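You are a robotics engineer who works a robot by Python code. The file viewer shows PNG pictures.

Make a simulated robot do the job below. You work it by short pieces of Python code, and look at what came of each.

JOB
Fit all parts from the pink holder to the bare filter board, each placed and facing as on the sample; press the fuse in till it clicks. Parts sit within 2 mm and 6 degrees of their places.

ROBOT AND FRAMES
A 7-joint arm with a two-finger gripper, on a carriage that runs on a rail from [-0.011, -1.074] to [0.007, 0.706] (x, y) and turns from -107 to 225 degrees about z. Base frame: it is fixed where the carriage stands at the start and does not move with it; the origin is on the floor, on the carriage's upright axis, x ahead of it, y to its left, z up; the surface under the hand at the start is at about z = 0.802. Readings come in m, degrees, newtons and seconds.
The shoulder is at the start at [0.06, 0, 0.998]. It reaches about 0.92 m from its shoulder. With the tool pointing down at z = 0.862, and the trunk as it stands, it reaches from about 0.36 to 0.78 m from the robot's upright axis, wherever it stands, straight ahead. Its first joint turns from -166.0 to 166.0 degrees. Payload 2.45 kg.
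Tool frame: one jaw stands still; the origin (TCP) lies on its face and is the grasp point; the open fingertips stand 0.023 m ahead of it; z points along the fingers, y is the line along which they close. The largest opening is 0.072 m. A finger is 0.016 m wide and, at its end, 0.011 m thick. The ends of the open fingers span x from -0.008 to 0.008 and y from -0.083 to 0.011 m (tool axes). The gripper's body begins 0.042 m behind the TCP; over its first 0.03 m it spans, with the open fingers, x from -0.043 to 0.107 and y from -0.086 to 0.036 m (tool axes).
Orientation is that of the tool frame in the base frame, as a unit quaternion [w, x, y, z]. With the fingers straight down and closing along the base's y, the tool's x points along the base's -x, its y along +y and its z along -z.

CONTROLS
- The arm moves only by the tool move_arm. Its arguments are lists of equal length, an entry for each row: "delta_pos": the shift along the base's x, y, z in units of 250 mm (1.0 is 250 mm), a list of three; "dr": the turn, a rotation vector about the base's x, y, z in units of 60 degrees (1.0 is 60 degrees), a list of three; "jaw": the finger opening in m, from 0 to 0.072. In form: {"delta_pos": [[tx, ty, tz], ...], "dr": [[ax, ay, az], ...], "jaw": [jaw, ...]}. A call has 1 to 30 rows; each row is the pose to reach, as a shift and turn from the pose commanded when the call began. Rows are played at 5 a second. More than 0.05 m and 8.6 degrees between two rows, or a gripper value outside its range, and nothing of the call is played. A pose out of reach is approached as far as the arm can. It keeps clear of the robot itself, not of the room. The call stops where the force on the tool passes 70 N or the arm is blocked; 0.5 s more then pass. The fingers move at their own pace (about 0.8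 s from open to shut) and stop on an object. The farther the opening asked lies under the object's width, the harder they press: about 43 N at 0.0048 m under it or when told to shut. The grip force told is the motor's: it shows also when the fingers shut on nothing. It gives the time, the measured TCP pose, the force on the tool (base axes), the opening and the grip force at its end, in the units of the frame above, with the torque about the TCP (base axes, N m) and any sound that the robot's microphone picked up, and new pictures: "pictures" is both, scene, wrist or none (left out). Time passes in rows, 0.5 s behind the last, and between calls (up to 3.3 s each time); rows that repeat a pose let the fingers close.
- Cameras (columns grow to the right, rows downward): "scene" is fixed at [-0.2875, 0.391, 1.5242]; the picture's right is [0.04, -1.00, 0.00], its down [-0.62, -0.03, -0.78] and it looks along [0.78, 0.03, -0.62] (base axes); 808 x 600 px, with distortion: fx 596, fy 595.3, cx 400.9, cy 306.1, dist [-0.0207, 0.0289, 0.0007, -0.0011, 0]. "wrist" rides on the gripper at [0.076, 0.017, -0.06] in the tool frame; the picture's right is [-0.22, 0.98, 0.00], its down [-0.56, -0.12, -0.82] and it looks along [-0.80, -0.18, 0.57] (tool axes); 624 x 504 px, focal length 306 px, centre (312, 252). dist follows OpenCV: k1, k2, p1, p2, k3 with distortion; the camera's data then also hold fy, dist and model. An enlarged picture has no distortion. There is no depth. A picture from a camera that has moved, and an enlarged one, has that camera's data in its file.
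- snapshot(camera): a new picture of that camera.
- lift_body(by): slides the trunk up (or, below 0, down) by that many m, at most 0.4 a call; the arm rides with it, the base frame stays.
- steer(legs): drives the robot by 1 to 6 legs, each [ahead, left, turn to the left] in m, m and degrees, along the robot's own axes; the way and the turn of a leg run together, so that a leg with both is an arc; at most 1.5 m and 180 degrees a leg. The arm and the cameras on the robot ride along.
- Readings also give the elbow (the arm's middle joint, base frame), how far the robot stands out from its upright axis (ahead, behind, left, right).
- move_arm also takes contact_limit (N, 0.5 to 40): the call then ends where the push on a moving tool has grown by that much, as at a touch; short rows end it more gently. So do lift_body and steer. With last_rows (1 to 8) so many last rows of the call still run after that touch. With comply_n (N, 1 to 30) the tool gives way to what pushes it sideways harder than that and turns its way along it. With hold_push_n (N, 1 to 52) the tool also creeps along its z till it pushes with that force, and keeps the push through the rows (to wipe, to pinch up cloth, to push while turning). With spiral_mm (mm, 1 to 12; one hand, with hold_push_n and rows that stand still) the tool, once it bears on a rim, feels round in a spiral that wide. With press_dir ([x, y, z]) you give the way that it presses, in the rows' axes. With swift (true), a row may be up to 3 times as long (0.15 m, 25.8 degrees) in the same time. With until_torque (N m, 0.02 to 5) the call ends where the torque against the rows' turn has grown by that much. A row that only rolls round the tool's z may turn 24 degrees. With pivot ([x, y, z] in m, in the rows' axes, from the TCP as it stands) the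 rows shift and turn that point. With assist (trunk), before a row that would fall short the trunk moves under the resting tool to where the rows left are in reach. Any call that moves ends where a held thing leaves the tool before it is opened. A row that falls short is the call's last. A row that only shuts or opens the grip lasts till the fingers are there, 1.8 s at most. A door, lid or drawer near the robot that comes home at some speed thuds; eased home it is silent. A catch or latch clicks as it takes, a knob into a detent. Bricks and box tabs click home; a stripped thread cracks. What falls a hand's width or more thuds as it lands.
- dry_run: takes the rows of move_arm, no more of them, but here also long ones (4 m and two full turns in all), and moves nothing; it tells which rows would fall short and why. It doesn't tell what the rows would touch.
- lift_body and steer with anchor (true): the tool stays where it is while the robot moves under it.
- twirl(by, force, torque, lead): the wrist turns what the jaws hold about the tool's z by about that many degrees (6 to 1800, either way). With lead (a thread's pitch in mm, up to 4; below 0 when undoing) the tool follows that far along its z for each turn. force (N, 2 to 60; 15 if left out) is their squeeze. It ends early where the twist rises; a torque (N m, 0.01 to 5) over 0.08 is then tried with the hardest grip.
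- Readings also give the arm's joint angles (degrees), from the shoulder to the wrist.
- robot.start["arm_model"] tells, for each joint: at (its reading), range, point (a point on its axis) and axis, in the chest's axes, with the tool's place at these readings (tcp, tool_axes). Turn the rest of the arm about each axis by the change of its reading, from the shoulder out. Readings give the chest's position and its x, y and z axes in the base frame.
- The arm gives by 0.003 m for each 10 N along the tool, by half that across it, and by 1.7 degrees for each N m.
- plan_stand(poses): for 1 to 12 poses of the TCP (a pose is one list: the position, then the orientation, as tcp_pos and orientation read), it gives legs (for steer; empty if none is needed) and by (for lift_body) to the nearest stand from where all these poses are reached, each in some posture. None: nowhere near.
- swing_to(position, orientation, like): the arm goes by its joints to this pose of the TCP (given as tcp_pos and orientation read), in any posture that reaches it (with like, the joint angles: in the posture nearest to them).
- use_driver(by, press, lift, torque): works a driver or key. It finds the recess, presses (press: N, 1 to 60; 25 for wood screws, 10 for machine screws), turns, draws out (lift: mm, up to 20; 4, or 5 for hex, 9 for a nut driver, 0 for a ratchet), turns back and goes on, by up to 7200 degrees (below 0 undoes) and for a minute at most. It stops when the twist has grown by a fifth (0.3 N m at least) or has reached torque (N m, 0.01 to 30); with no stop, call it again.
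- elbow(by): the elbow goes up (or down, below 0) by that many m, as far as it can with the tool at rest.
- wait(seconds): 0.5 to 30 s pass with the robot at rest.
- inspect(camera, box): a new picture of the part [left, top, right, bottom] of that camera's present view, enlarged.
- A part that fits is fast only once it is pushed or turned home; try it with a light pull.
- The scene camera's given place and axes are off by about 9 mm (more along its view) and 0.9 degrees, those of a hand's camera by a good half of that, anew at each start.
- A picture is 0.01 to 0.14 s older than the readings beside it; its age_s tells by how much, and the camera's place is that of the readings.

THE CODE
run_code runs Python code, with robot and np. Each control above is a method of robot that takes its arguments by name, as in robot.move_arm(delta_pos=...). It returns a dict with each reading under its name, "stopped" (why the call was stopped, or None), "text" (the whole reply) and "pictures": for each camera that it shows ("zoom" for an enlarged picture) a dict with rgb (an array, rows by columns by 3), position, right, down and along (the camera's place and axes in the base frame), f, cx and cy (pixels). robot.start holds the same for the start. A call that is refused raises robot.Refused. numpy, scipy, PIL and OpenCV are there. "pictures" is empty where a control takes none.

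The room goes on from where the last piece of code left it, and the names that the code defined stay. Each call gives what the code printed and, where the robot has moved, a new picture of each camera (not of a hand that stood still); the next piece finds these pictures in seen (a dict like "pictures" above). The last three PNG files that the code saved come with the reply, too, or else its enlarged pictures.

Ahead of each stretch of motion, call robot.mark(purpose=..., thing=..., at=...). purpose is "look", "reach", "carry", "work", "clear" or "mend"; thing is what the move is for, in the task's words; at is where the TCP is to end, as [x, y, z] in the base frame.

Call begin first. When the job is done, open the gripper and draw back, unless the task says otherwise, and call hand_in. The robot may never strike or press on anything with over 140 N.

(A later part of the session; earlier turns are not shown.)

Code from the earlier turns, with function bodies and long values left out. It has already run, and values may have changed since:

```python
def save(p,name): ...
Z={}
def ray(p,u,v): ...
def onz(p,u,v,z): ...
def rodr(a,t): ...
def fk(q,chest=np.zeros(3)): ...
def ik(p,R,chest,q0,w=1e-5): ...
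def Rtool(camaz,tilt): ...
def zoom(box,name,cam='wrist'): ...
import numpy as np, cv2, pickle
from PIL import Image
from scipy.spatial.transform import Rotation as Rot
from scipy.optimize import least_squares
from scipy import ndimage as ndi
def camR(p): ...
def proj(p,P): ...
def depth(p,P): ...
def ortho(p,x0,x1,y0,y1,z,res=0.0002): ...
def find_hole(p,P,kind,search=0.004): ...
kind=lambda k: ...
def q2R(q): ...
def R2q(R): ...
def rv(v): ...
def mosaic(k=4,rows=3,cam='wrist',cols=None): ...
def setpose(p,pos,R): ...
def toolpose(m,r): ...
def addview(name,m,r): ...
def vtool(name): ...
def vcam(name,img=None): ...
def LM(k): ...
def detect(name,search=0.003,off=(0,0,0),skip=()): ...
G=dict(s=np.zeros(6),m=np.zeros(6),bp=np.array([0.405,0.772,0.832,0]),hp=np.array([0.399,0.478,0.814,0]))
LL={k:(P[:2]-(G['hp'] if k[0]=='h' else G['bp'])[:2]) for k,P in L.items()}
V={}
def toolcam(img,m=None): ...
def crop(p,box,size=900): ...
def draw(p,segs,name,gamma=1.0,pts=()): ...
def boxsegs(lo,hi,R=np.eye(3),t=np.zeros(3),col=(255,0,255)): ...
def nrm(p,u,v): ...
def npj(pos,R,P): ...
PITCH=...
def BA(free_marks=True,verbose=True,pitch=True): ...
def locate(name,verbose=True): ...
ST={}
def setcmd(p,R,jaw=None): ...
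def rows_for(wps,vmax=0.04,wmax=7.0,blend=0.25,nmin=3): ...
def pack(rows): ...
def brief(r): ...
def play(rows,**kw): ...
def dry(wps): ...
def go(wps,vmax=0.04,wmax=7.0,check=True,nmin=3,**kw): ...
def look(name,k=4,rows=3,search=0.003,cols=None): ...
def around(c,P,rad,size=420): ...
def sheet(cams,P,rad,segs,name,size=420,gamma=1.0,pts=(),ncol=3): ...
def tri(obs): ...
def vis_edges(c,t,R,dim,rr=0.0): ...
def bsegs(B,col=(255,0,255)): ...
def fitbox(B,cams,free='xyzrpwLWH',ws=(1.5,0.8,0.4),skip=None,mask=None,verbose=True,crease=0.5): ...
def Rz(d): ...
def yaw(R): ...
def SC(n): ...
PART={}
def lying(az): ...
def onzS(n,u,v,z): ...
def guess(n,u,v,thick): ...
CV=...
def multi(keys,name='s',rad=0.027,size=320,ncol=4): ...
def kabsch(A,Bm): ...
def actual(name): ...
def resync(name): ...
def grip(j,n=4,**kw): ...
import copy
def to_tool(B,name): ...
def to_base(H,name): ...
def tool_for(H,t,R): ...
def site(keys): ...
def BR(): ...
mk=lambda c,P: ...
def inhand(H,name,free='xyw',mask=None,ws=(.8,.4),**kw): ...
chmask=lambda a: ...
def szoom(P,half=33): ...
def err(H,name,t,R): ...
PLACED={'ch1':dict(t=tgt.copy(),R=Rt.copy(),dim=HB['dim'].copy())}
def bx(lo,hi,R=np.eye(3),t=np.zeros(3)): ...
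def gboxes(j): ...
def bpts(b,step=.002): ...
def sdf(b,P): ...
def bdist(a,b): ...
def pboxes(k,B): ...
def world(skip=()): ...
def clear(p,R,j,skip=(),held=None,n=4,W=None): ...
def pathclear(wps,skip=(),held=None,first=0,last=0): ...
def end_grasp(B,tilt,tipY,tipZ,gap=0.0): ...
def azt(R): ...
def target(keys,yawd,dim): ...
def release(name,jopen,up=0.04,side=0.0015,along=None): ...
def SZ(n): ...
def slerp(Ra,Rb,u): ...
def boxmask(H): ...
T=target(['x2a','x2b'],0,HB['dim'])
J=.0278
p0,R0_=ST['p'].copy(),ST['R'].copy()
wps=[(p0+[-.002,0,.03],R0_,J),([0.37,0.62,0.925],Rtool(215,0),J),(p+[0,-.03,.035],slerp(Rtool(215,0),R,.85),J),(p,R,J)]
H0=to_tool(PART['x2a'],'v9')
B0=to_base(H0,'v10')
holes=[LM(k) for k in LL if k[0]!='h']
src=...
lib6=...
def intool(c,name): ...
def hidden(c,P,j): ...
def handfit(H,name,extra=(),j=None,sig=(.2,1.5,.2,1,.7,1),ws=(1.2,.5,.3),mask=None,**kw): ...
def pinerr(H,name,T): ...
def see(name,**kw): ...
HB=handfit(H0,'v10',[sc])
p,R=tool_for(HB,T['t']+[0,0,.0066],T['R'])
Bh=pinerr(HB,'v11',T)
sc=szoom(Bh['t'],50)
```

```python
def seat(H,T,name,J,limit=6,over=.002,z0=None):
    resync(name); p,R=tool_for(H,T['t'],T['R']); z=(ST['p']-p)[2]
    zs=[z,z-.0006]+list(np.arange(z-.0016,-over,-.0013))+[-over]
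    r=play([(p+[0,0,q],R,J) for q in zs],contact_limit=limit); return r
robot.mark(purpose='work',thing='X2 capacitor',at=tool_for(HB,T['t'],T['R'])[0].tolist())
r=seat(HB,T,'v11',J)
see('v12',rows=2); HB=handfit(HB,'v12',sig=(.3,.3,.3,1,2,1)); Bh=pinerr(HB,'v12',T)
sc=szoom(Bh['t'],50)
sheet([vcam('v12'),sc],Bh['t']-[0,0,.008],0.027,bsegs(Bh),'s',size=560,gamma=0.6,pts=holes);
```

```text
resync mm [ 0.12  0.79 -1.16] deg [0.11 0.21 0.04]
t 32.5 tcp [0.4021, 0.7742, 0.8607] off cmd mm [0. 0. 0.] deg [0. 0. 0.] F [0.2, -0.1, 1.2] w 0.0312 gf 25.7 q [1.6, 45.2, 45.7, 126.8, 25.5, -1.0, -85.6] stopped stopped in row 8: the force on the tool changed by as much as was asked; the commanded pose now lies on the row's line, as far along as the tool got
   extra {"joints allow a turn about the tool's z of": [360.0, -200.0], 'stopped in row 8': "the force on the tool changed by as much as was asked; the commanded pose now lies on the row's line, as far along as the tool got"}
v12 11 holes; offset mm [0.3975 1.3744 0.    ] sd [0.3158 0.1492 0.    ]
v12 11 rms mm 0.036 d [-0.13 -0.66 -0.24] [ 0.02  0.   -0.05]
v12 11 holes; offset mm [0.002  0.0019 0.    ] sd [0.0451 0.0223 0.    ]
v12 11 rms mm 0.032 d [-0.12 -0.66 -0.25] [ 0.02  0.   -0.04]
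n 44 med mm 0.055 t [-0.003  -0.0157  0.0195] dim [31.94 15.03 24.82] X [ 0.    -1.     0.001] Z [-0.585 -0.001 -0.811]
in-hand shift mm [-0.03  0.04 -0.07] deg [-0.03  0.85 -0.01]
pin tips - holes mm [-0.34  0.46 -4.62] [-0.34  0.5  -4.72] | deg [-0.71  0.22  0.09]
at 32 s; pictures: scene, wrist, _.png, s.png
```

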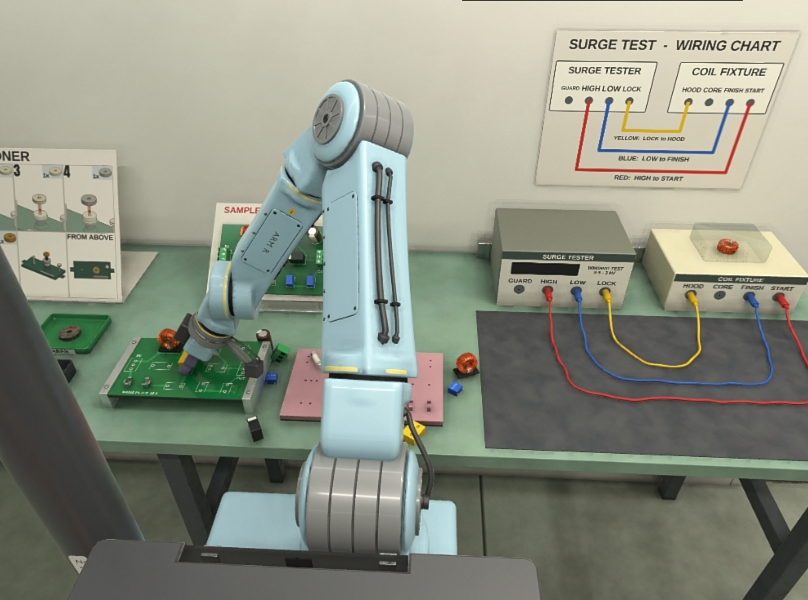

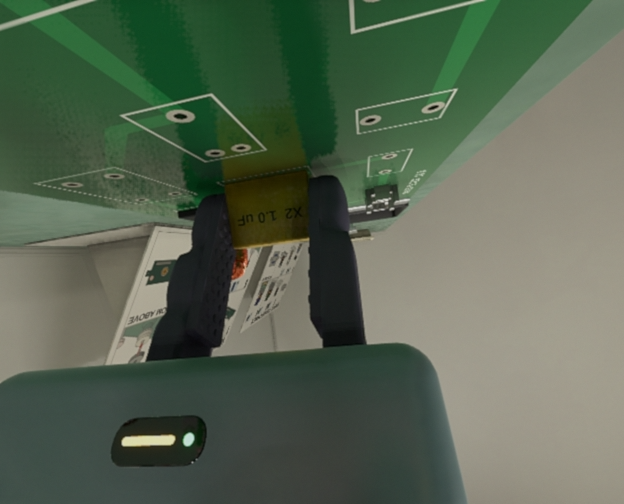

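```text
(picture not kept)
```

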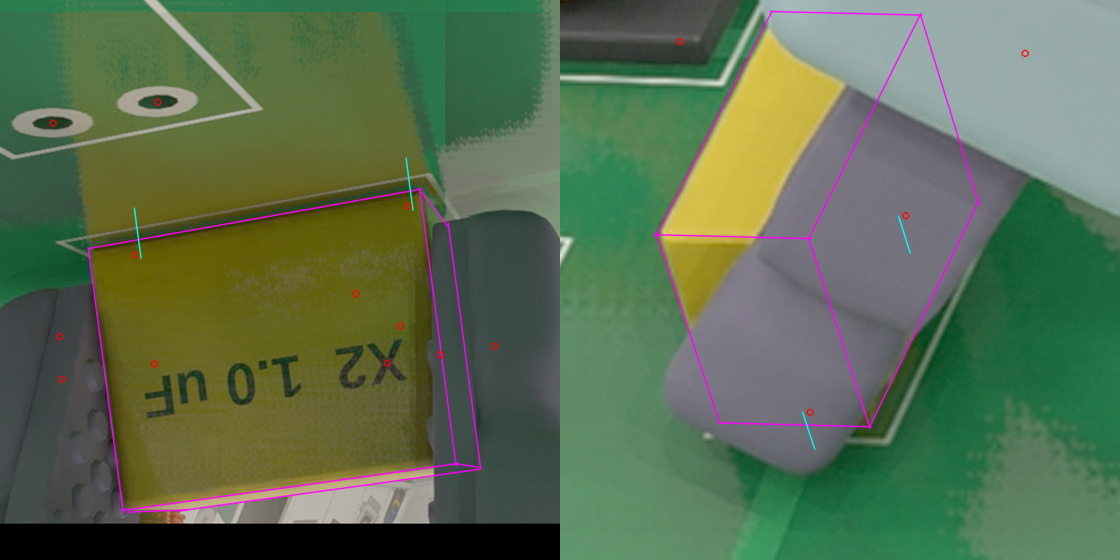

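```python
def letgo(thing,jopen,back=.035,side=.0016,dirn=None,unload=0.0):
    p,R=ST['p']+[0,0,unload],ST['R']; y=R[:,1]; d=-R[:,2]+[0,0,1.] if dirn is None else np.array(dirn,float); d=d/np.linalg.norm(d)
    robot.mark(purpose='clear',thing=thing,at=(p+y*side+d*back).tolist())
    return play([(p,R,jopen),(p+y*side*.5,R,jopen),(p+y*side+d*.001,R,jopen),(p+y*side+d*.25*back,R,jopen),(p+y*side+d*.65*back,R,jopen),(p+y*side+d*back,R,jopen)])
def placed(k,H,name):
    PLACED[k]=to_base(H,name); PART.pop(k,None)
placed('x2a',HB,'v12')
r=letgo('X2 capacitor',.0365)
B=PART['ch2']; B['dim']=np.array([.0398,.0238,.0034])
def ring_grasp(B,gap):
    R=B['R']@Rtool(180,0); return B['t']+B['R']@np.array([0,.010+gap,.0378]),R
pg,Rg=ring_grasp(B,.004); print(azt(Rg))
wps=[([0.42,0.66,0.94],Rtool(275,22),.035),(pg+[0,.06,.075],slerp(Rtool(275,22),Rg,.85),.033),(pg+[0,0,.036],Rg,.032)]
pathclear(wps)
robot.mark(purpose='reach',thing='choke on the bench',at=pg.tolist())
r=go(wps)
see('v13')
```

```text
t 34.3 tcp [0.4022, 0.7627, 0.8943] off cmd mm [ 1.8 -1.   0.2] deg [0. 0. 0.] F [0.7, -0.5, 0.0] w 0.0367 gf 0.1 q [4.2, 39.6, 47.3, 127.6, 24.5, 4.5, -85.4] stopped None
   extra {"joints allow a turn about the tool's z of": [320.0, -180.0]}
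(np.float64(293.2), np.float64(0.0), np.float64(0.0))
path 42 [(13.9, ('f0', 'ch2ring'), 41), (18.5, ('f0', 'x2a'), 0), (32.1, ('body', 'x2a'), 0), (33.2, ('body', 'ch2ring'), 39), (34.7, ('m0', 'ch1ring'), 0)]
dry: every row is in reach
t 37.5 tcp [0.4422, 0.31, 0.8798] off cmd mm [ 0.2 -1.2  1. ] deg [-0.1 -0.1  0.1] F [0.0, 0.0, -0.4] w 0.032 gf 0.1 q [33.0, 29.3, 16.0, 125.8, -25.4, 31.1, -124.9] stopped None
   extra {"joints allow a turn about the tool's z of": [360.0, -80.0]}
v13 14 holes; offset mm [-0.459   2.2125  0.    ] sd [0.2292 0.4528 0.    ]
v13 14 rms mm 0.013 d [ 0.15 -0.2  -0.61] [-0.07  0.01 -0.04]
v13 15 holes; offset mm [-0.0021 -0.0031  0.    ] sd [0.0104 0.0326 0.    ]
v13 15 rms mm 0.011 d [ 0.14 -0.19 -0.63] [-0.07  0.01 -0.04]
at 38 s; pictures: scene, wrist, _.png
```

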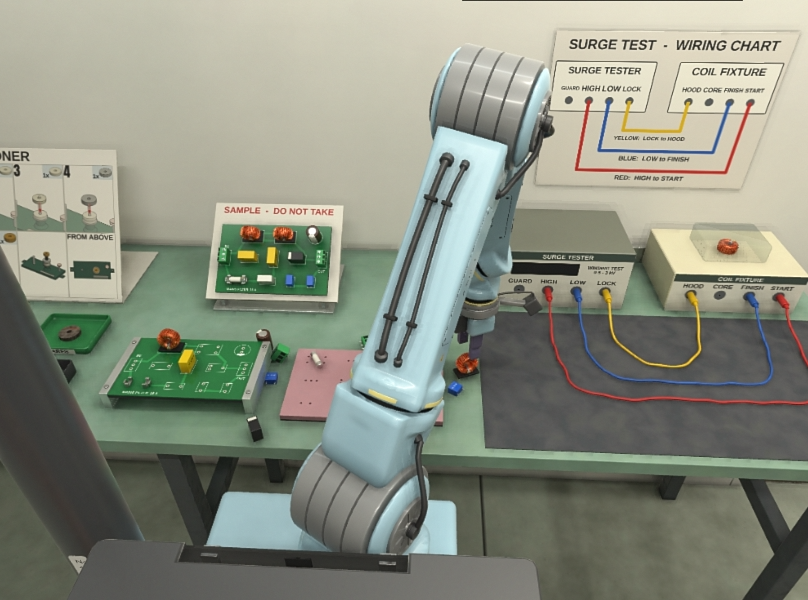

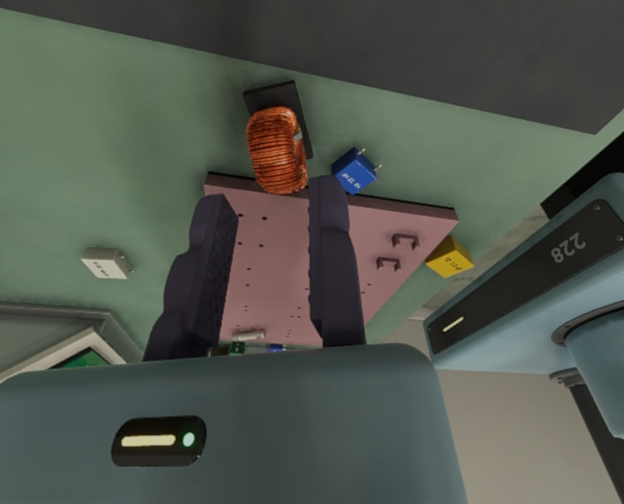

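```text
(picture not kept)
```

```python
for n in ('v10','v11','v12'): V[n]['off']=True
BA(pitch=False)
B=PART['ch2']
fitbox(B,[SZ('c'),vcam('v1'),vcam('v13')],'xyzrpw',ws=(1,.5,.3))
fitbox(PART['y2b'],[SZ('c'),vcam('v1'),vcam('v13')],'xyzwLWH',ws=(1,.5,.3))
CV['ch2']=[SZ('c'),vcam('v13')]; CV['y2b']=[SZ('c'),vcam('v13')]
multi(['ch2','y2b'],size=340)
print([round(np.linalg.norm(LL[a]-LL[b])*1e3,2) for a,b,d in PITCH])
```

```text
S rms mm 0.01257109228117234
v1 21 rms mm 0.007 d [ 0.19  0.38 -0.18] [ 0.03 -0.01  0.  ]
v2 23 rms mm 0.007 d [0.36 0.26 0.3 ] [ 0.07  0.01 -0.06]
v3 18 rms mm 0.006 d [ 0.45 -0.1  -0.03] [ 0.02 -0.02  0.01]
v4 5 rms mm 0.006 d [-0.43 -0.3   0.55] [0.02 0.03 0.05]
v5 9 rms mm 0.003 d [-1.06 -0.11 -0.3 ] [-0.04 -0.01  0.09]
v6 9 rms mm 0.005 d [ 0.34 -0.15 -0.34] [ 0.02 -0.    0.03]
v7 9 rms mm 0.005 d [ 0.61 -0.41  0.48] [ 0.    0.01 -0.05]
v8 15 rms mm 0.007 d [-0.12  0.26  0.15] [-0.07  0.03  0.01]
v9 5 rms mm 0.007 d [-0.67  0.26 -0.09] [-0.01  0.01 -0.06]
v13 15 rms mm 0.010 d [ 0.11 -0.1  -0.51] [-0.06  0.   -0.03]
finger res mm [-0.8  0.2 -0.7  0.3 -0.8  0.4  0.3  0.   0.8  1.1 -0.1 -0.4  1.1  0. ]
mount [ 4.9244 -0.1643 -2.0856] [-0.608  -0.0236 -0.4241] scene [-10.0435  -0.7744   3.0989] [ 0.3988 -0.796   0.1852]
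board [ 0.4183  0.787   0.8328 -0.0107] holder [ 0.415   0.4849  0.8108 -0.0107] [-0.031]
n 415 med mm 0.064 t [0.4549 0.3164 0.8055] dim [39.8 23.8  3.4] X [-0.396  0.918 -0.003] Z [0.    0.003 1.   ]
n 277 med mm 0.042 t [0.4119 0.3365 0.8047] dim [18.53 11.93 17.79] X [ 0.836 -0.549  0.   ] Z [0.549 0.836 0.   ]
[np.float64(30.02), np.float64(29.98), np.float64(27.43), np.float64(27.42), np.float64(29.99), np.float64(27.37), np.float64(27.38)]
at 38 s; pictures: s.png
```

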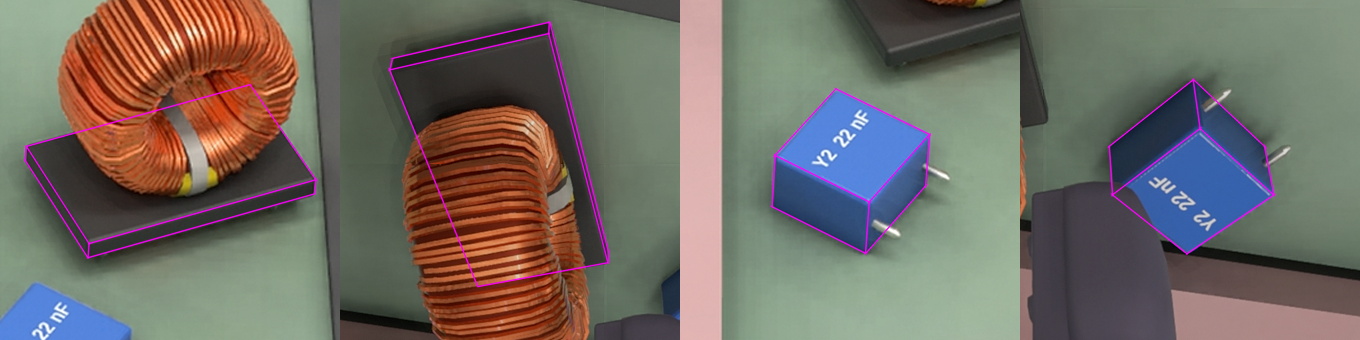

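```python
def fixR(B):
    B['R']=Rz(yaw(B['R'])); return B
fixR(B)
resync('v13')
pg,Rg=ring_grasp(B,.0003); y=Rg[:,1]
r=go([(pg+y*.0025+[0,0,.02],Rg,.032),(pg+y*.002+[0,0,.003],Rg,.032),(pg,Rg,.028)],vmax=0.012)
J=.0165; r=grip(J,2)
see('v14',rows=2)
HB=to_tool(B,'v14'); HB['pins']=[(sx*.015,sy*.0075) for sx in(-1,1) for sy in (-1,1)]
HB=handfit(HB,'v14',sig=(.3,1.5,.2,.5,.3,1.5),mask=chmask)
Bh=to_base(HB,'v14'); sc=szoom(Bh['t'],50)
sheet([vcam('v14'),sc],Bh['t']+[0,0,.005],0.033,bsegs(Bh),'s',size=560,gamma=0.7);
```

```text
resync mm [-0.47 -1.81  0.28] deg [-0.06 -0.11  0.16]
dry: every row is in reach
t 39.3 tcp [0.4469, 0.3138, 0.8423] off cmd mm [ 1.5  1.5 -1. ] deg [-0.1 -0.1 -0.1] F [0.0, 0.0, 0.0] w 0.0286 gf 0.0 q [29.8, 34.2, 13.1, 125.9, -26.5, 25.1, -120.1] stopped None
   extra {"joints allow a turn about the tool's z of": [360.0, -80.0]}
t 40.3 tcp [0.4469, 0.3138, 0.8423] off cmd mm [ 1.5  1.5 -1. ] deg [-0.1 -0.1 -0.1] F [0.1, 0.2, 0.3] w 0.0195 gf 25.4 q [29.8, 34.2, 13.0, 125.9, -26.5, 25.1, -120.1] stopped None
   extra {'mean force': [0.17, 0.19, -0.21], "joints allow a turn about the tool's z of": [360.0, -80.0]}
v14 no holes
v14 no holes
n 78 med mm 0.041 t [ 0.0005 -0.0095  0.0365] dim [39.8 23.8  3.4] X [-1.     0.003 -0.002] Z [ 0.002 -0.001 -1.   ]
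in-hand shift mm [ 0.04 -1.05  0.01] deg [ 0.02 -0.01 -0.22]
at 40 s; pictures: scene, wrist, _.png, s.png
```

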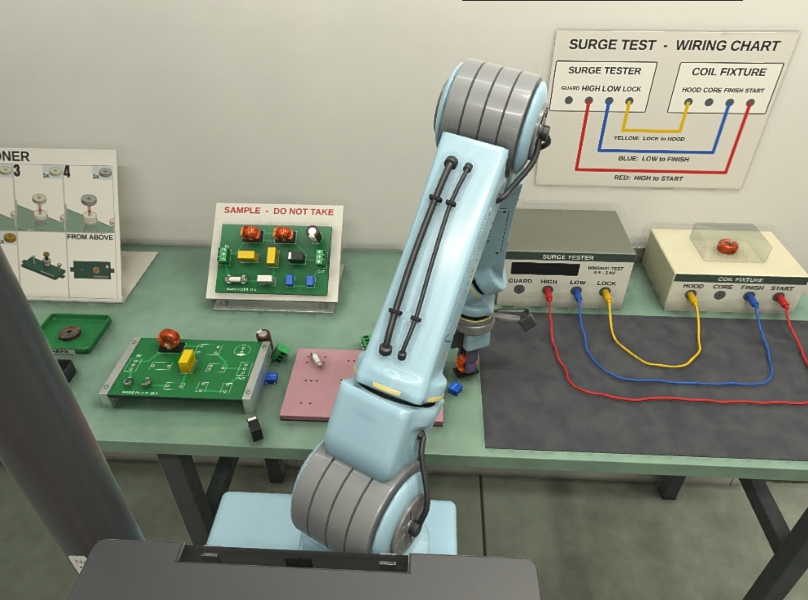

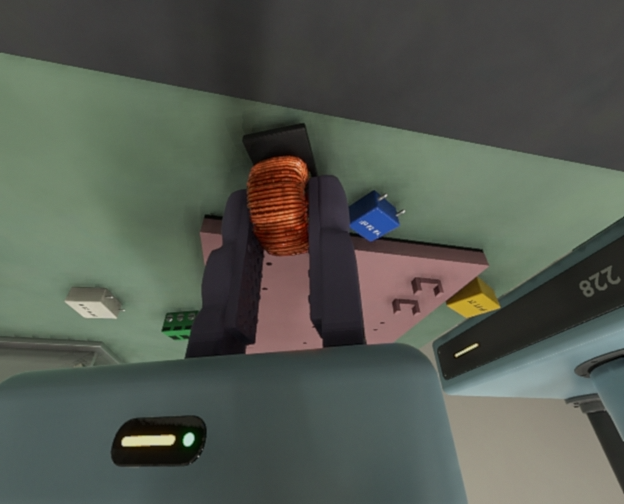

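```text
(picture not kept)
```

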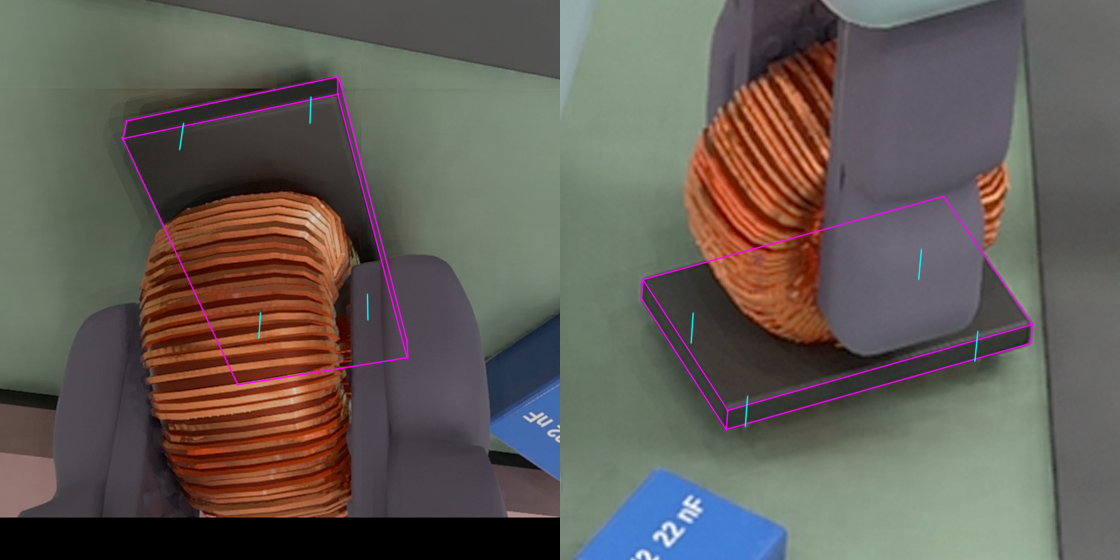

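```python
def resync(name,a=1.0):
    p,R=vtool(name); w=Rot.from_matrix(R@ST['R'].T).as_rotvec(); print('resync mm',np.round((p-ST['p'])*1e3,2),'deg',np.round(np.degrees(w),2),'x',a); setcmd(ST['p']+a*(p-ST['p']),rv(a*w)@ST['R'])
resync('v14',.9)
T=target(['c2a','c2b','c2c','c2d'],90,HB['dim'])
p,R=tool_for(HB,T['t']+[0,0,.012],T['R'])
p0,R0_=ST['p'].copy(),ST['R'].copy()
wps=[(p0+[0,0,.03],R0_,J),(p0+[0,.05,.075],slerp(R0_,R,.2),J),(p+[0,-.06,.04],R,J),(p+[0,0,.012],R,J),(p,R,J)]
pathclear(wps,skip=['ch2'],held=HB,first=2)
robot.mark(purpose='carry',thing='second choke',at=(p-[0,0,.012]).tolist())
r=go(wps)
see('v15',rows=2)
Bh=to_base(HB,'v15'); sc=szoom(Bh['t'],50)
HB=handfit(HB,'v15',[sc],sig=(.6,.5,.6,.5,.5,1),mask=lambda a: not(a[0]<-.009 or a[1]>0))
Bh=pinerr(HB,'v15',T); holes=[LM(k) for k in LL if k[0]!='h']
sheet([vcam('v15'),sc],Bh['t'],0.033,bsegs(Bh),'s',size=560,gamma=0.7,pts=holes);
```

```text
resync mm [ 1.45  1.15 -1.29] deg [-0.09 -0.11  0.04] x 0.9
path 46 [(9.9, ('f0', 'x2a'), 45), (12.0, ('chheld', 'board'), 45), (13.7, ('chheldring', 'board'), 45), (17.4, ('chheld', 'x2a'), 43), (19.3, ('chheldring', 'x2a'), 43)]
dry: every row is in reach
t 43.7 tcp [0.4542, 0.7667, 0.8848] off cmd mm [ 0.7 -0.6  1.8] deg [ 0.1  0.4 -0.2] F [0.4, -0.8, -0.7] w 0.0195 gf 25.1 q [-30.1, 37.3, 12.9, 105.7, -24.0, 44.9, -51.1] stopped None
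   extra {"joints allow a turn about the tool's z of": [350.0, -150.0]}
v15 9 holes; offset mm [0.6729 0.4222 0.    ] sd [0.0707 0.1138 0.    ]
v15 9 rms mm 0.044 d [-0.8  -0.2  -0.09] [-0.06 -0.07  0.04]
v15 9 holes; offset mm [-0.0053  0.0034  0.    ] sd [0.043  0.0364 0.    ]
v15 9 rms mm 0.041 d [-0.79 -0.21 -0.11] [-0.05 -0.06  0.04]
n 176 med mm 0.069 t [ 0.     -0.0096  0.0371] dim [39.8 23.8  3.4] X [-1.     0.007 -0.003] Z [ 0.003  0.    -1.   ]
in-hand shift mm [-0.43 -0.05  0.61] deg [ 0.08 -0.06 -0.2 ]
pin tips - holes mm [-0.24 -0.4   7.68] [-0.24 -0.44  7.73] [-0.32 -0.4   7.77] [-0.32 -0.44  7.82] | deg [0.16 0.18 0.15]
at 44 s; pictures: scene, wrist, _.png, s.png
```

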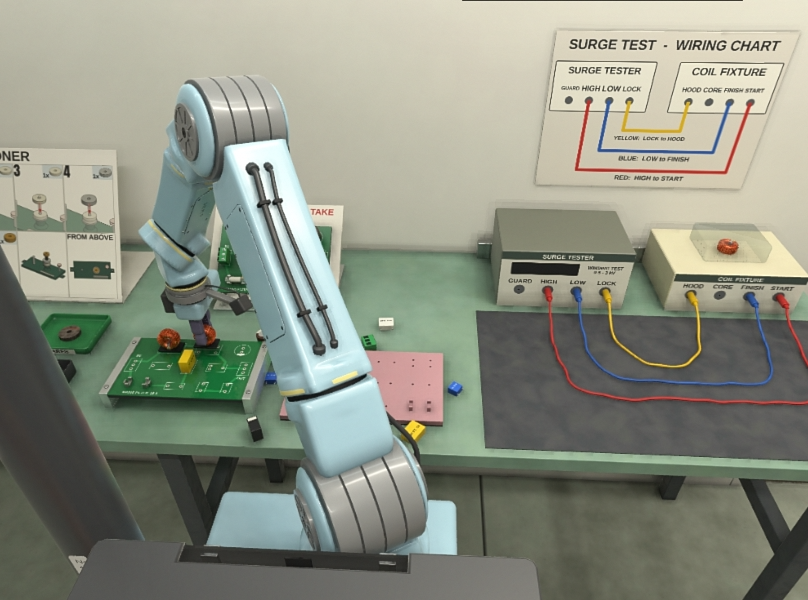

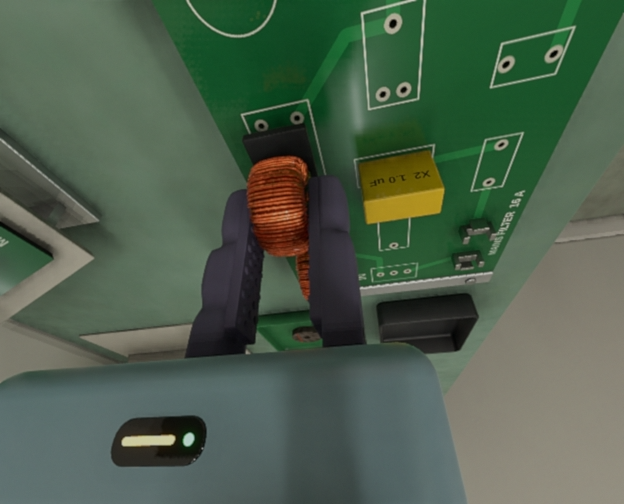

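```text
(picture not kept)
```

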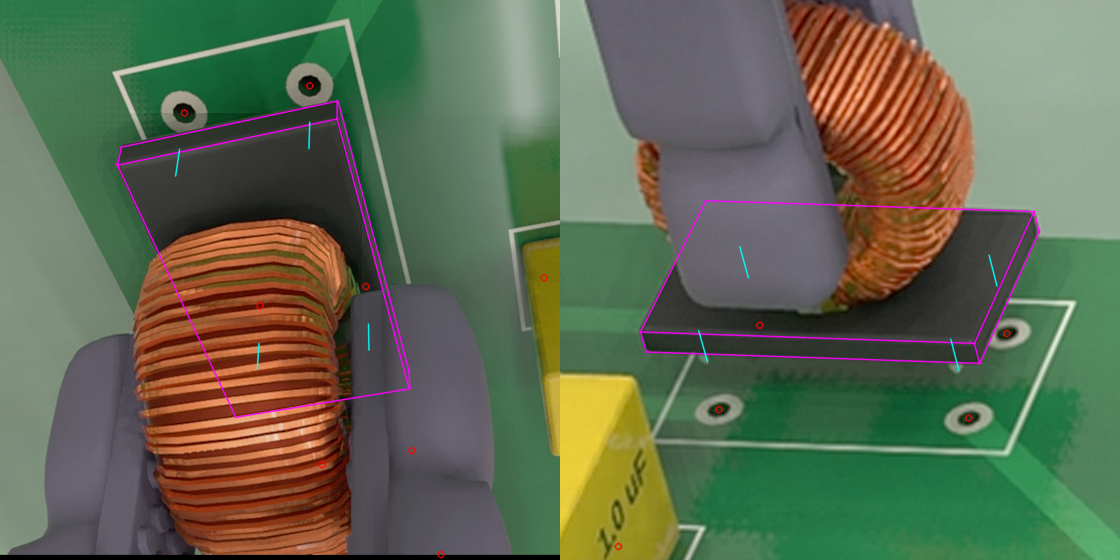

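```python
def seat(H,T,name,J,limit=6,over=.002,a=1.0):
    resync(name,a); p,R=tool_for(H,T['t'],T['R']); z=(ST['p']-p)[2]
    zs=[]
    while z>.0085: z-=.0025; zs.append(z)
    if not zs: zs=[z,z-.0006]; z-=.0006
    zs+=list(np.arange(z-.001,-over,-.0013))+[-over]
    robot.mark(purpose='work',thing=THING,at=p.tolist())
    return play([(p+[0,0,q],R,J) for q in zs],contact_limit=limit)
THING='second choke'
r=seat(HB,T,'v15',J,a=.5)
see('v16',rows=2); Bh=pinerr(HB,'v16',T)
sc=szoom(Bh['t'],50)
sheet([vcam('v16'),sc],Bh['t'],0.033,bsegs(Bh),'s',size=560,gamma=0.7,pts=holes);
```

```text
resync mm [-0.14 -0.93  1.4 ] deg [ 0.11  0.26 -0.06] x 0.5
t 46.1 tcp [0.4537, 0.7678, 0.8718] off cmd mm [0.2 0.9 2.2] deg [ 0.  -0.   0.1] F [-0.7, -1.0, 5.2] w 0.0195 gf 25.9 q [-32.1, 38.5, 10.4, 106.0, -22.1, 42.6, -51.3] stopped None
   extra {"joints allow a turn about the tool's z of": [350.0, -150.0]}
v16 7 holes; offset mm [ 0.7667 -0.3981  0.    ] sd [0.0763 0.0962 0.    ]
v16 7 rms mm 0.040 d [-0.63  0.08  0.38] [-0.01 -0.02 -0.06]
v16 7 holes; offset mm [-0.0043 -0.004   0.    ] sd [0.049 0.01  0.   ]
v16 7 rms mm 0.039 d [-0.63  0.12  0.33] [-0.01 -0.   -0.05]
pin tips - holes mm [-0.3   0.6  -4.65] [-0.3   0.56 -4.65] [-0.37  0.6  -4.6 ] [-0.37  0.56 -4.6 ] | deg [ 0.09 -0.02  0.13]
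at 46 s; pictures: scene, wrist, _.png, s.png
```

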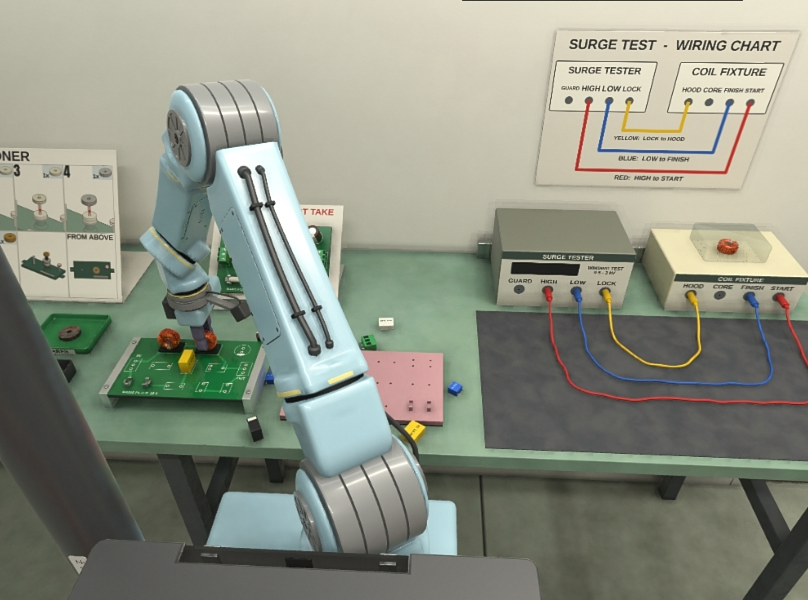

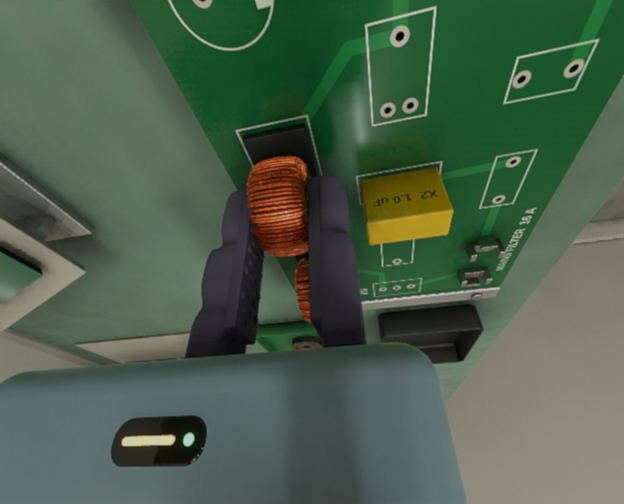

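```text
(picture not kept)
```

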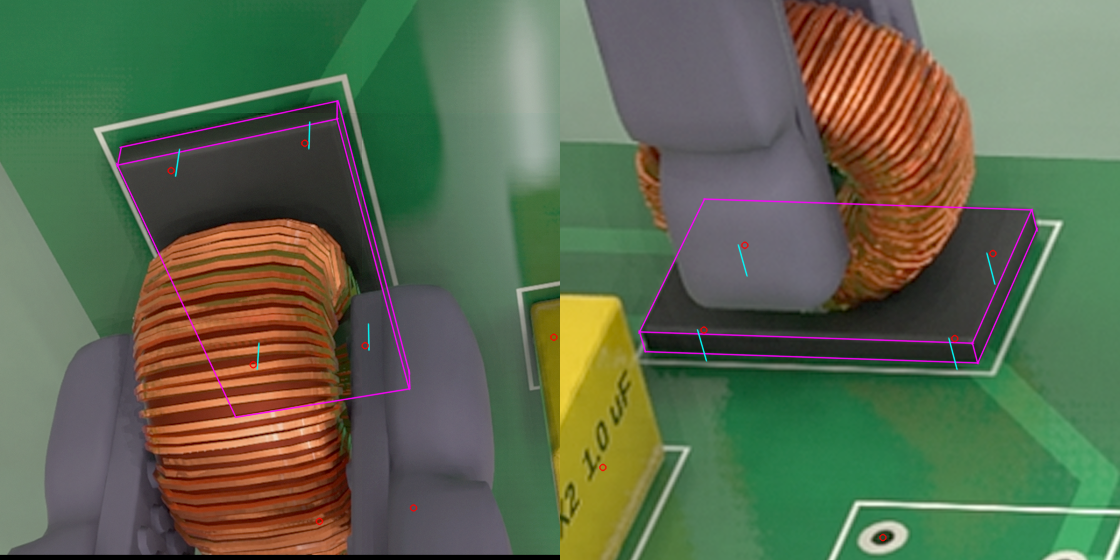

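```python
placed('ch2',HB,'v16')
V['v16']['off']=False
for n in ('v10','v11'): V[n]['off']=True
BA(pitch=False,verbose=False); print(G['bp'],G['m'][:3])
lib7=r'''
def cyl_pts(c,C,n=14):
    """outline points of a cylinder (top centre t, axis a, radius r, length L, edge radius rr) seen from c, with outward 3D normals"""
    t,a,r,Lc,rr=C['t'],C['a'],C['r'],C['L'],C['rr']; e=c['position']-t; er=e-(e@a)*a; D=np.linalg.norm(er); u=er/D; v=np.cross(a,u); out=[]
    ph=np.arccos(min(1,r/D))
    for s in (-1,1):
        nn=np.cos(ph)*u+s*np.sin(ph)*v
        for h in np.linspace(.12,.92,n): out.append((t-a*h*Lc+r*nn,nn,'side'))
    for an in np.linspace(ph+.15,2*np.pi-ph-.15,n+6):
        w=np.cos(an)*u+np.sin(an)*v; P=t-a*rr+(r-rr)*w; d=c['position']-P; nn=(d@a)*w-(d@w)*a; nn/=np.linalg.norm(nn)
        out.append((P+rr*nn,nn,'top'))
    for an in np.linspace(-ph+.2,ph-.2,n):
        w=np.cos(an)*u+np.sin(an)*v; P=t-a*(Lc-rr)+(r-rr)*w; d=c['position']-P; nn=(d@a)*w-(d@w)*a; nn/=np.linalg.norm(nn)
        out.append((P+rr*nn,nn,'bot'))
    if C.get('rd'):
        for an in np.linspace(0,2*np.pi,n+8,endpoint=False):
            w=np.cos(an)*u+np.sin(an)*v; out.append((t+a*C.get('hd',0)+C['rd']*w,w,'disc'))
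    return out
def csegs(C):
    def f(c):
        p=cyl_pts(c,C); return [(a[0],b[0]) for a,b in zip(p,p[1:]) if a[2]==b[2] and np.linalg.norm(a[0]-b[0])<.006]
    return f
def fitcyl(C,cams,free=('x','y','z','ax','ay','r','L','rd'),ws=(1.5,.7,.35),mask=None,sig=None):
    imgs=[around(c,C['t']-C['a']*C['L']/2,C['L']*.8,700) for c in cams]; fl=[cv2.GaussianBlur(np.sqrt(q['rgb'].astype('f4')),(0,0),1.5) for q in imgs]
    C0=dict(C); e1=np.cross([0,1.,0],C['a']); e1/=np.linalg.norm(e1); e2=np.cross(C['a'],e1)
    def app(x):
        d=dict(zip(free,x)); N=dict(C0); g=lambda k:d.get(k,0.)
        N['t']=C0['t']+np.array([g('x'),g('y'),g('z')]); a=C0['a']+(g('ax')*e1+g('ay')*e2)/.03; N['a']=a/np.linalg.norm(a)
        for k in ('r','L','rd'): N[k]=C0.get(k,0)+g(k)
        return N
    x=np.zeros(len(free))
    for w in ws:
        N=app(x); meas=[]
        for ci,(q,F) in enumerate(zip(imgs,fl)):
            ppm=q['f']/depth(q,N['t'])[0]/1000
            pts=cyl_pts(q,N)
            for i,(P,nn,kd) in enumerate(pts):
                if mask is not None and mask(ci,cams[ci],P,kd): continue
                j=i+1 if i+1<len(pts) and pts[i+1][2]==kd and np.linalg.norm(pts[i+1][0]-P)<.006 else i-1
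                u,u2=proj(q,[P,pts[j][0]]); d=u2-u; n=np.array([-d[1],d[0]])/np.linalg.norm(d)
                o=np.arange(-w*ppm-2,w*ppm+2.1,0.5); U=u+o[:,None]*n-0.5
                if U.min()<1 or U.max()>F.shape[0]-3: continue
                pr=np.stack([ndi.map_coordinates(F[...,k],[U[:,1],U[:,0]],order=1) for k in range(3)],1); g=np.linalg.norm(pr[4:]-pr[:-4],axis=1); k=g.argmax()
                if g[k]<.1 or k in (0,len(g)-1): continue
                meas.append((ci,i,u+o[k+2]*n,n,ppm))
        def f(x):
            N=app(x); U=[proj(q,[p[0] for p in cyl_pts(q,N)]) for q in imgs]
            return np.r_[[(U[ci][i]-u)@n/ppm for ci,i,u,n,ppm in meas],x/.02 if sig is None else np.repeat(.07*x/(np.array(sig)*1e-3),40)]
        s=least_squares(f,x,loss='cauchy',f_scale=max(.08,w/4),x_scale=1e-3); x=s.x
    C.update(app(x)); print('n',len(meas),'med %.3f'%np.median(np.abs(s.fun[:len(meas)])),{k:np.round(v,4) for k,v in C.items()}); return C
'''
open('lib7.py','w').write(lib7); exec(lib7)
ELT,e=tri([(SZ('a'),298,115),(vcam('v1',Z['w1a']),373,434)])
EC=dict(t=ELT-[0,0,.0003],a=np.array([-.07,.05,1])/np.linalg.norm([-.07,.05,1]),r=.012,L=.038,rr=.0015,rd=.0073,hd=.0003)
ecams=[SZ('a'),vcam('v1',Z['w1a']),vcam('v2'),vcam('v8')]
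Wd=world(['el'])
def occl(c,P,keys=('railR','board','t1')):
    d=c['position']-P; S=P+np.arange(0,.06,.001)[:,None]*d/np.linalg.norm(d); return any(sdf(Wd[k],S).min()<.001 for k in keys)
fitcyl(EC,ecams[:3],mask=lambda ci,c,P,kd: occl(c,P) or (ci==2 and P[0]<.4975))
sheet(ecams[:3],EC['t']-[0,0,.018],0.032,csegs(EC),'s',gamma=.7);
```

```text
[ 0.4185  0.7871  0.8328 -0.0112] [ 0.0049 -0.     -0.0022]
n 159 med 0.048 {'t': array([0.4991, 0.6775, 0.8415]), 'a': array([-0.0554,  0.0374,  0.9978]), 'r': np.float64(0.0124), 'L': np.float64(0.038), 'rr': np.float64(0.0015), 'rd': np.float64(0.0076), 'hd': np.float64(0.0003)}
at 46 s; pictures: s.png
```

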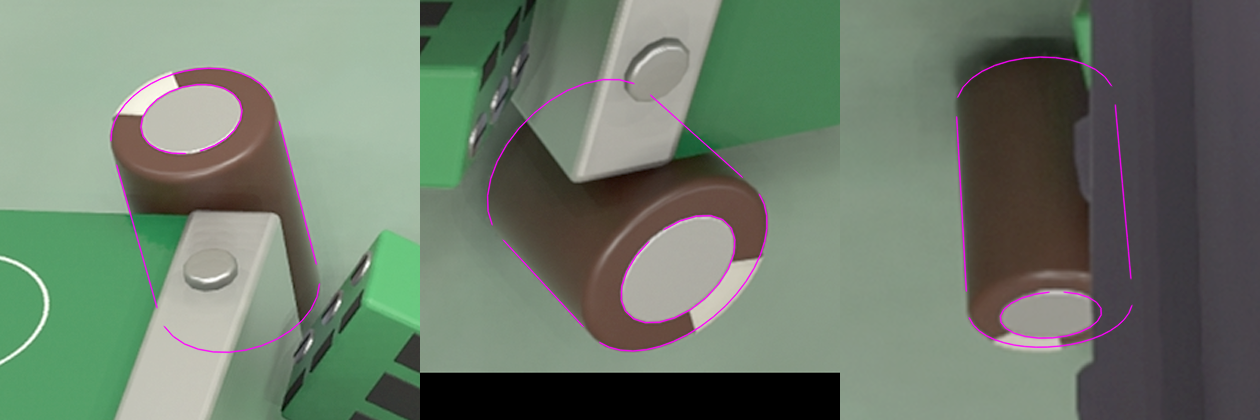

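```python
r=letgo('second choke',.0255,back=.042,dirn=[0,0,1],unload=.002)
def elbox(C,az):
    a=C['a']; x=np.array([np.cos(np.radians(az)),np.sin(np.radians(az)),0]); x-=(x@a)*a; x/=np.linalg.norm(x)
    return dict(t=C['t']-a*C['L']/2,R=np.c_[x,np.cross(a,x),a],dim=np.array([2*C['r'],2*C['r'],C['L']]))
def el_grasp(C,gap,dep=.021):
    Bx=elbox(C,0); R=Bx['R']@Rtool(180,0); return C['t']+C['a']*(.023-dep)+R[:,1]*(C['r']+gap),R
PART['el']=elbox(EC,0)
pg,Rg=el_grasp(EC,.003); print(pg,clear(pg,Rg,.033,skip=['el']))
wps=[(np.array([0.475,0.73,0.925]),slerp(ST['R'],Rg,.55),.03),(pg-Rg[:,2]*.05,slerp(ST['R'],Rg,.95),.033),(pg-Rg[:,2]*.032,Rg,.033)]
pathclear(wps)
robot.mark(purpose='reach',thing='electrolytic capacitor',at=pg.tolist())
r=go(wps)
see('v17')
```

```text
t 47.7 tcp [0.4513, 0.768, 0.9145] off cmd mm [-0.6  1.1  0.9] deg [ 0.  -0.2  0.1] F [1.1, 0.1, 0.5] w 0.0252 gf 0.1 q [-31.4, 34.1, 11.5, 105.1, -22.6, 48.7, -53.9] stopped None
   extra {"joints allow a turn about the tool's z of": [350.0, -140.0]}
[0.499  0.693  0.8429] [(5.0, 'f0', 'board'), (6.0, 'm0', 'railR'), (7.6, 'm0', 't1'), (20.3, 'f0', 'table')]
path 32 [(11.4, ('f0', 'el'), 31), (18.1, ('m0', 'railR'), 31), (18.4, ('f0', 'ch2ring'), 0), (18.7, ('f0', 'board'), 31), (30.2, ('m0', 'el'), 28)]
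dry: every row is in reach
t 51.2 tcp [0.4978, 0.6956, 0.875] off cmd mm [0.5 1.4 0.1] deg [-0.  -0.   0.2] F [0.2, 0.1, 0.5] w 0.0327 gf 0.0 q [-40.4, 37.4, -12.8, 108.1, -2.4, 39.2, 13.3] stopped None
   extra {"joints allow a turn about the tool's z of": [270.0, -230.0]}
v17 5 holes; offset mm [ 0.801  -0.6172  0.    ] sd [0.0547 0.1121 0.    ]
v17 5 rms mm 0.015 d [-0.58  0.45 -0.27] [-0.01  0.06 -0.04]
v17 5 holes; offset mm [-0.0014 -0.0025  0.    ] sd [0.0111 0.022  0.    ]
v17 5 rms mm 0.012 d [-0.6   0.44 -0.23] [ 0.    0.05 -0.04]
at 51 s; pictures: scene, wrist, _.png
```

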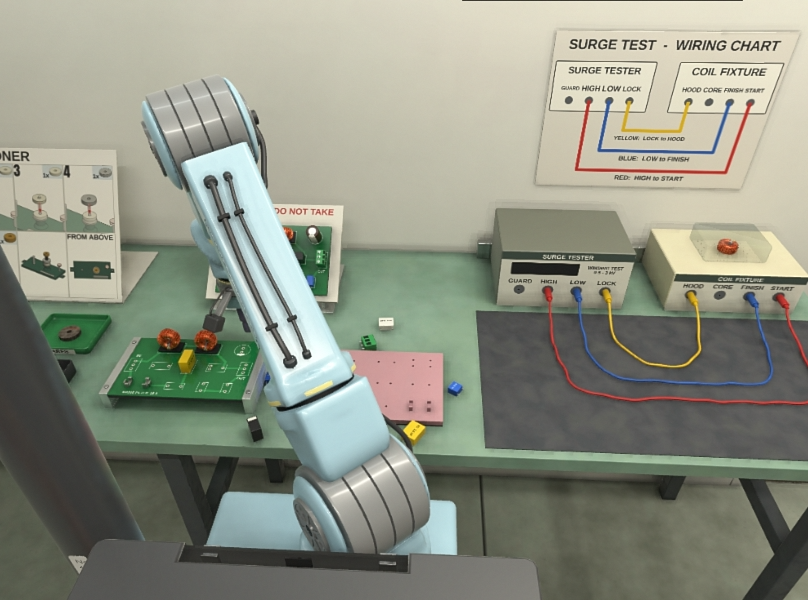

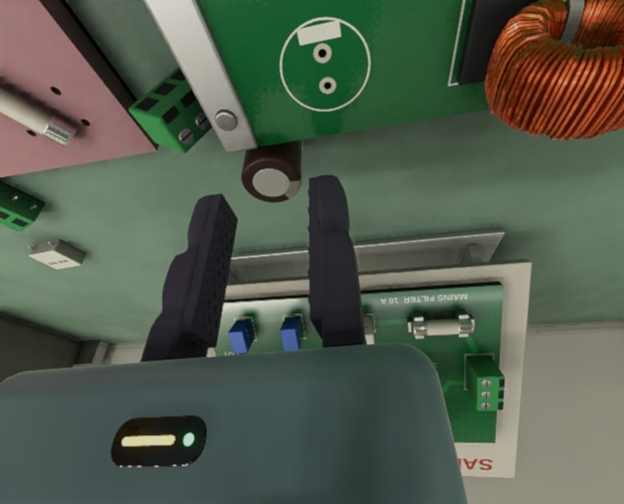

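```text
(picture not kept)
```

```python
ecams=[SZ('a'),vcam('v1',Z['w1a']),vcam('v17')]
fitcyl(EC,ecams,mask=lambda ci,c,P,kd: occl(c,P),ws=(.8,.4))
def stripe(c,C,x0,rad=.0098):
    a=C['a']; x=x0-(x0@a)*a; x/=np.linalg.norm(x); y=np.cross(a,x); an=np.radians(np.arange(0,360,.5))
    P=C['t']+rad*(np.cos(an)[:,None]*x+np.sin(an)[:,None]*y); U=proj(c,P)-.5
    g=ndi.map_coordinates(c['rgb'][...,1].astype(float),[U[:,1],U[:,0]],order=1); m=g>(np.percentile(g,95)+np.median(g))/2
    lab,n=ndi.label(m); i=np.argmax(np.bincount(lab)[1:])+1; w=np.degrees(an[lab==i]); return (w.min()+w.max())/2,w.max()-w.min()
for c in ecams: print(stripe(c,EC,np.array([1.,0,0])))
a=draw(around(ecams[2],EC['t']-[0,0,.008],.025,500),csegs(EC)(ecams[2]),None,.7)
zz=zoom([215,290,319,374],'tmp')
b=cv2.resize(zz['rgb'],(619,500))
Image.fromarray(np.hstack([a[:499],b[:499]])).save('s.png')
```

```text
n 184 med 0.043 {'t': array([0.4992, 0.6776, 0.8415]), 'a': array([-0.0624,  0.0352,  0.9974]), 'r': np.float64(0.0124), 'L': np.float64(0.0383), 'rr': np.float64(0.0015), 'rd': np.float64(0.0075), 'hd': np.float64(0.0003)}
(np.float64(54.5), np.float64(55.0))
(np.float64(55.5), np.float64(56.0))
(np.float64(54.25), np.float64(56.5))
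at 51 s; pictures: tmp.png, s.png
```

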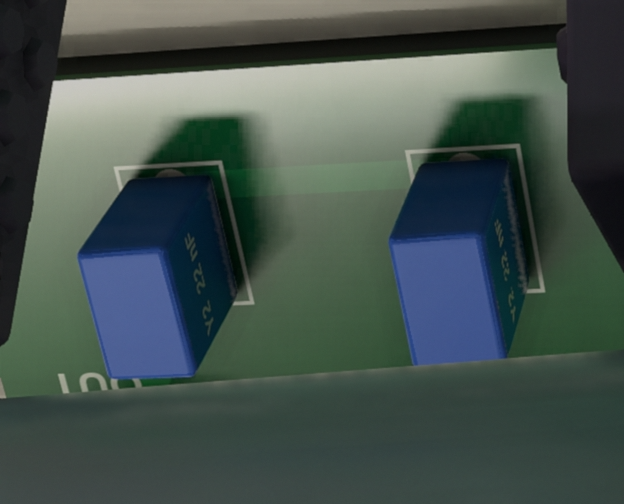

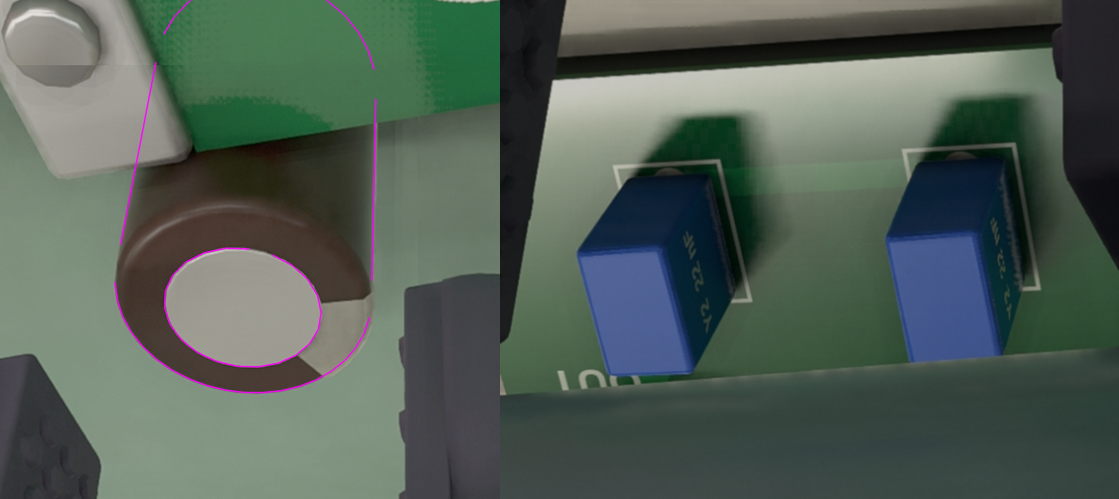

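```python
resync('v17',.5)
pg,Rg=el_grasp(EC,.0002); y=Rg[:,1]; z=Rg[:,2]
r=go([(pg+y*.0025-z*.02,Rg,.033),(pg+y*.002-z*.003,Rg,.033),(pg,Rg,.030)],vmax=0.011)
J=.0207; r=grip(J,2)
see('v18',rows=2)
tp,tR=vtool('v18')
HC=dict(EC); HC['t']=tR.T@(EC['t']-tp); HC['a']=tR.T@EC['a']; print(HC)
c=intool(vcam('v18'),'v18'); j=ST['r']['grip_width']
fitcyl(HC,[c],free=('x','y','z','ax','ay'),sig=(.5,1.5,.3,1,1),mask=lambda ci,c,P,kd: hidden(c,P,j) or occl(vcam('v18'),tR@P+tp))
print(stripe(c,HC,np.array([-1.,0,0])))
sheet([c],HC['t']+[0,0,.012],0.028,csegs(HC),'s',gamma=.6,size=600);
```

```text
resync mm [-0.66  1.75  0.02] deg [-0.04  0.03  0.12] x 0.5
dry: every row is in reach
t 52.6 tcp [0.4987, 0.6912, 0.844] off cmd mm [-0.4  1.   1. ] deg [0.3 0.  0.1] F [0.7, 0.3, 0.2] w 0.03 gf 0.0 q [-38.7, 40.4, -11.4, 109.3, 0.0, 33.4, 13.5] stopped None
   extra {"joints allow a turn about the tool's z of": [270.0, -230.0]}
t 53.6 tcp [0.4987, 0.6911, 0.8441] off cmd mm [-0.4  0.9  1.1] deg [0.3 0.  0.1] F [-0.6, 0.0, -0.4] w 0.0235 gf 26.2 q [-38.7, 40.4, -11.4, 109.3, 0.0, 33.4, 13.5] stopped None
   extra {'mean force': [-0.25, 0.11, 0.09], "joints allow a turn about the tool's z of": [270.0, -230.0]}
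v18 3 holes; offset mm [-0.3523 -0.3324  0.    ] sd [0.0091 0.1337 0.    ]
v18 3 rms mm 0.002 d [0.23 0.44 0.18] [-0.02  0.    0.  ]
v18 4 holes; offset mm [ 0.007 -0.011  0.   ] sd [0.0128 0.0349 0.    ]
v18 4 rms mm 0.009 d [0.22 0.43 0.18] [0.   0.04 0.02]
{'t': array([-0.0005, -0.013 ,  0.0027]), 'a': array([ 0.0001,  0.0062, -1.    ]), 'r': np.float64(0.01237088633924629), 'L': np.float64(0.03831349713103156), 'rr': 0.0015, 'rd': np.float64(0.0075302031817273945), 'hd': 0.0003}
n 23 med 0.076 {'t': array([-0.0007, -0.012 ,  0.0027]), 'a': array([-0.007 ,  0.0032, -1.    ]), 'r': np.float64(0.0124), 'L': np.float64(0.0383), 'rr': np.float64(0.0015), 'rd': np.float64(0.0075), 'hd': np.float64(0.0003)}
(np.float64(59.5), np.float64(40.0))
at 54 s; pictures: scene, wrist, _.png, s.png
```

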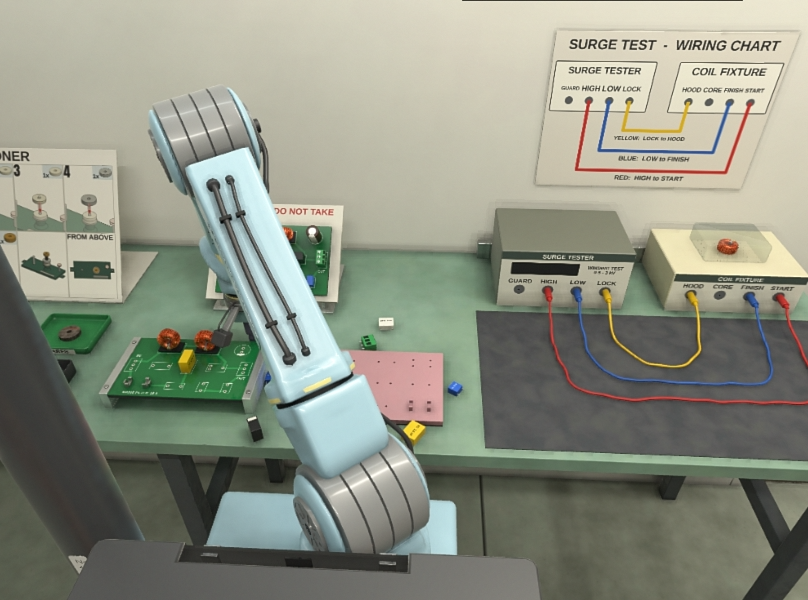

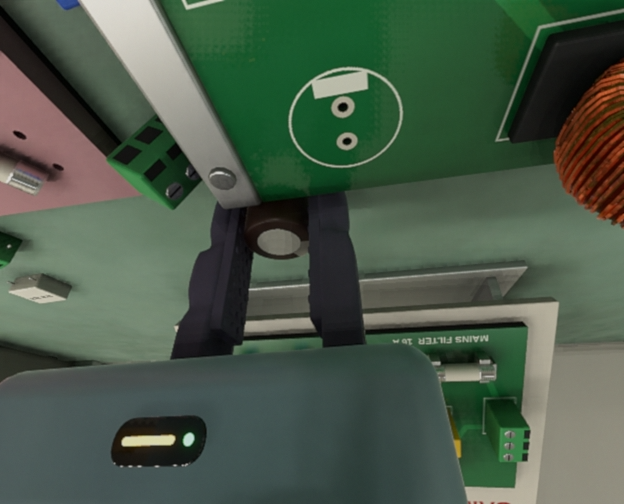

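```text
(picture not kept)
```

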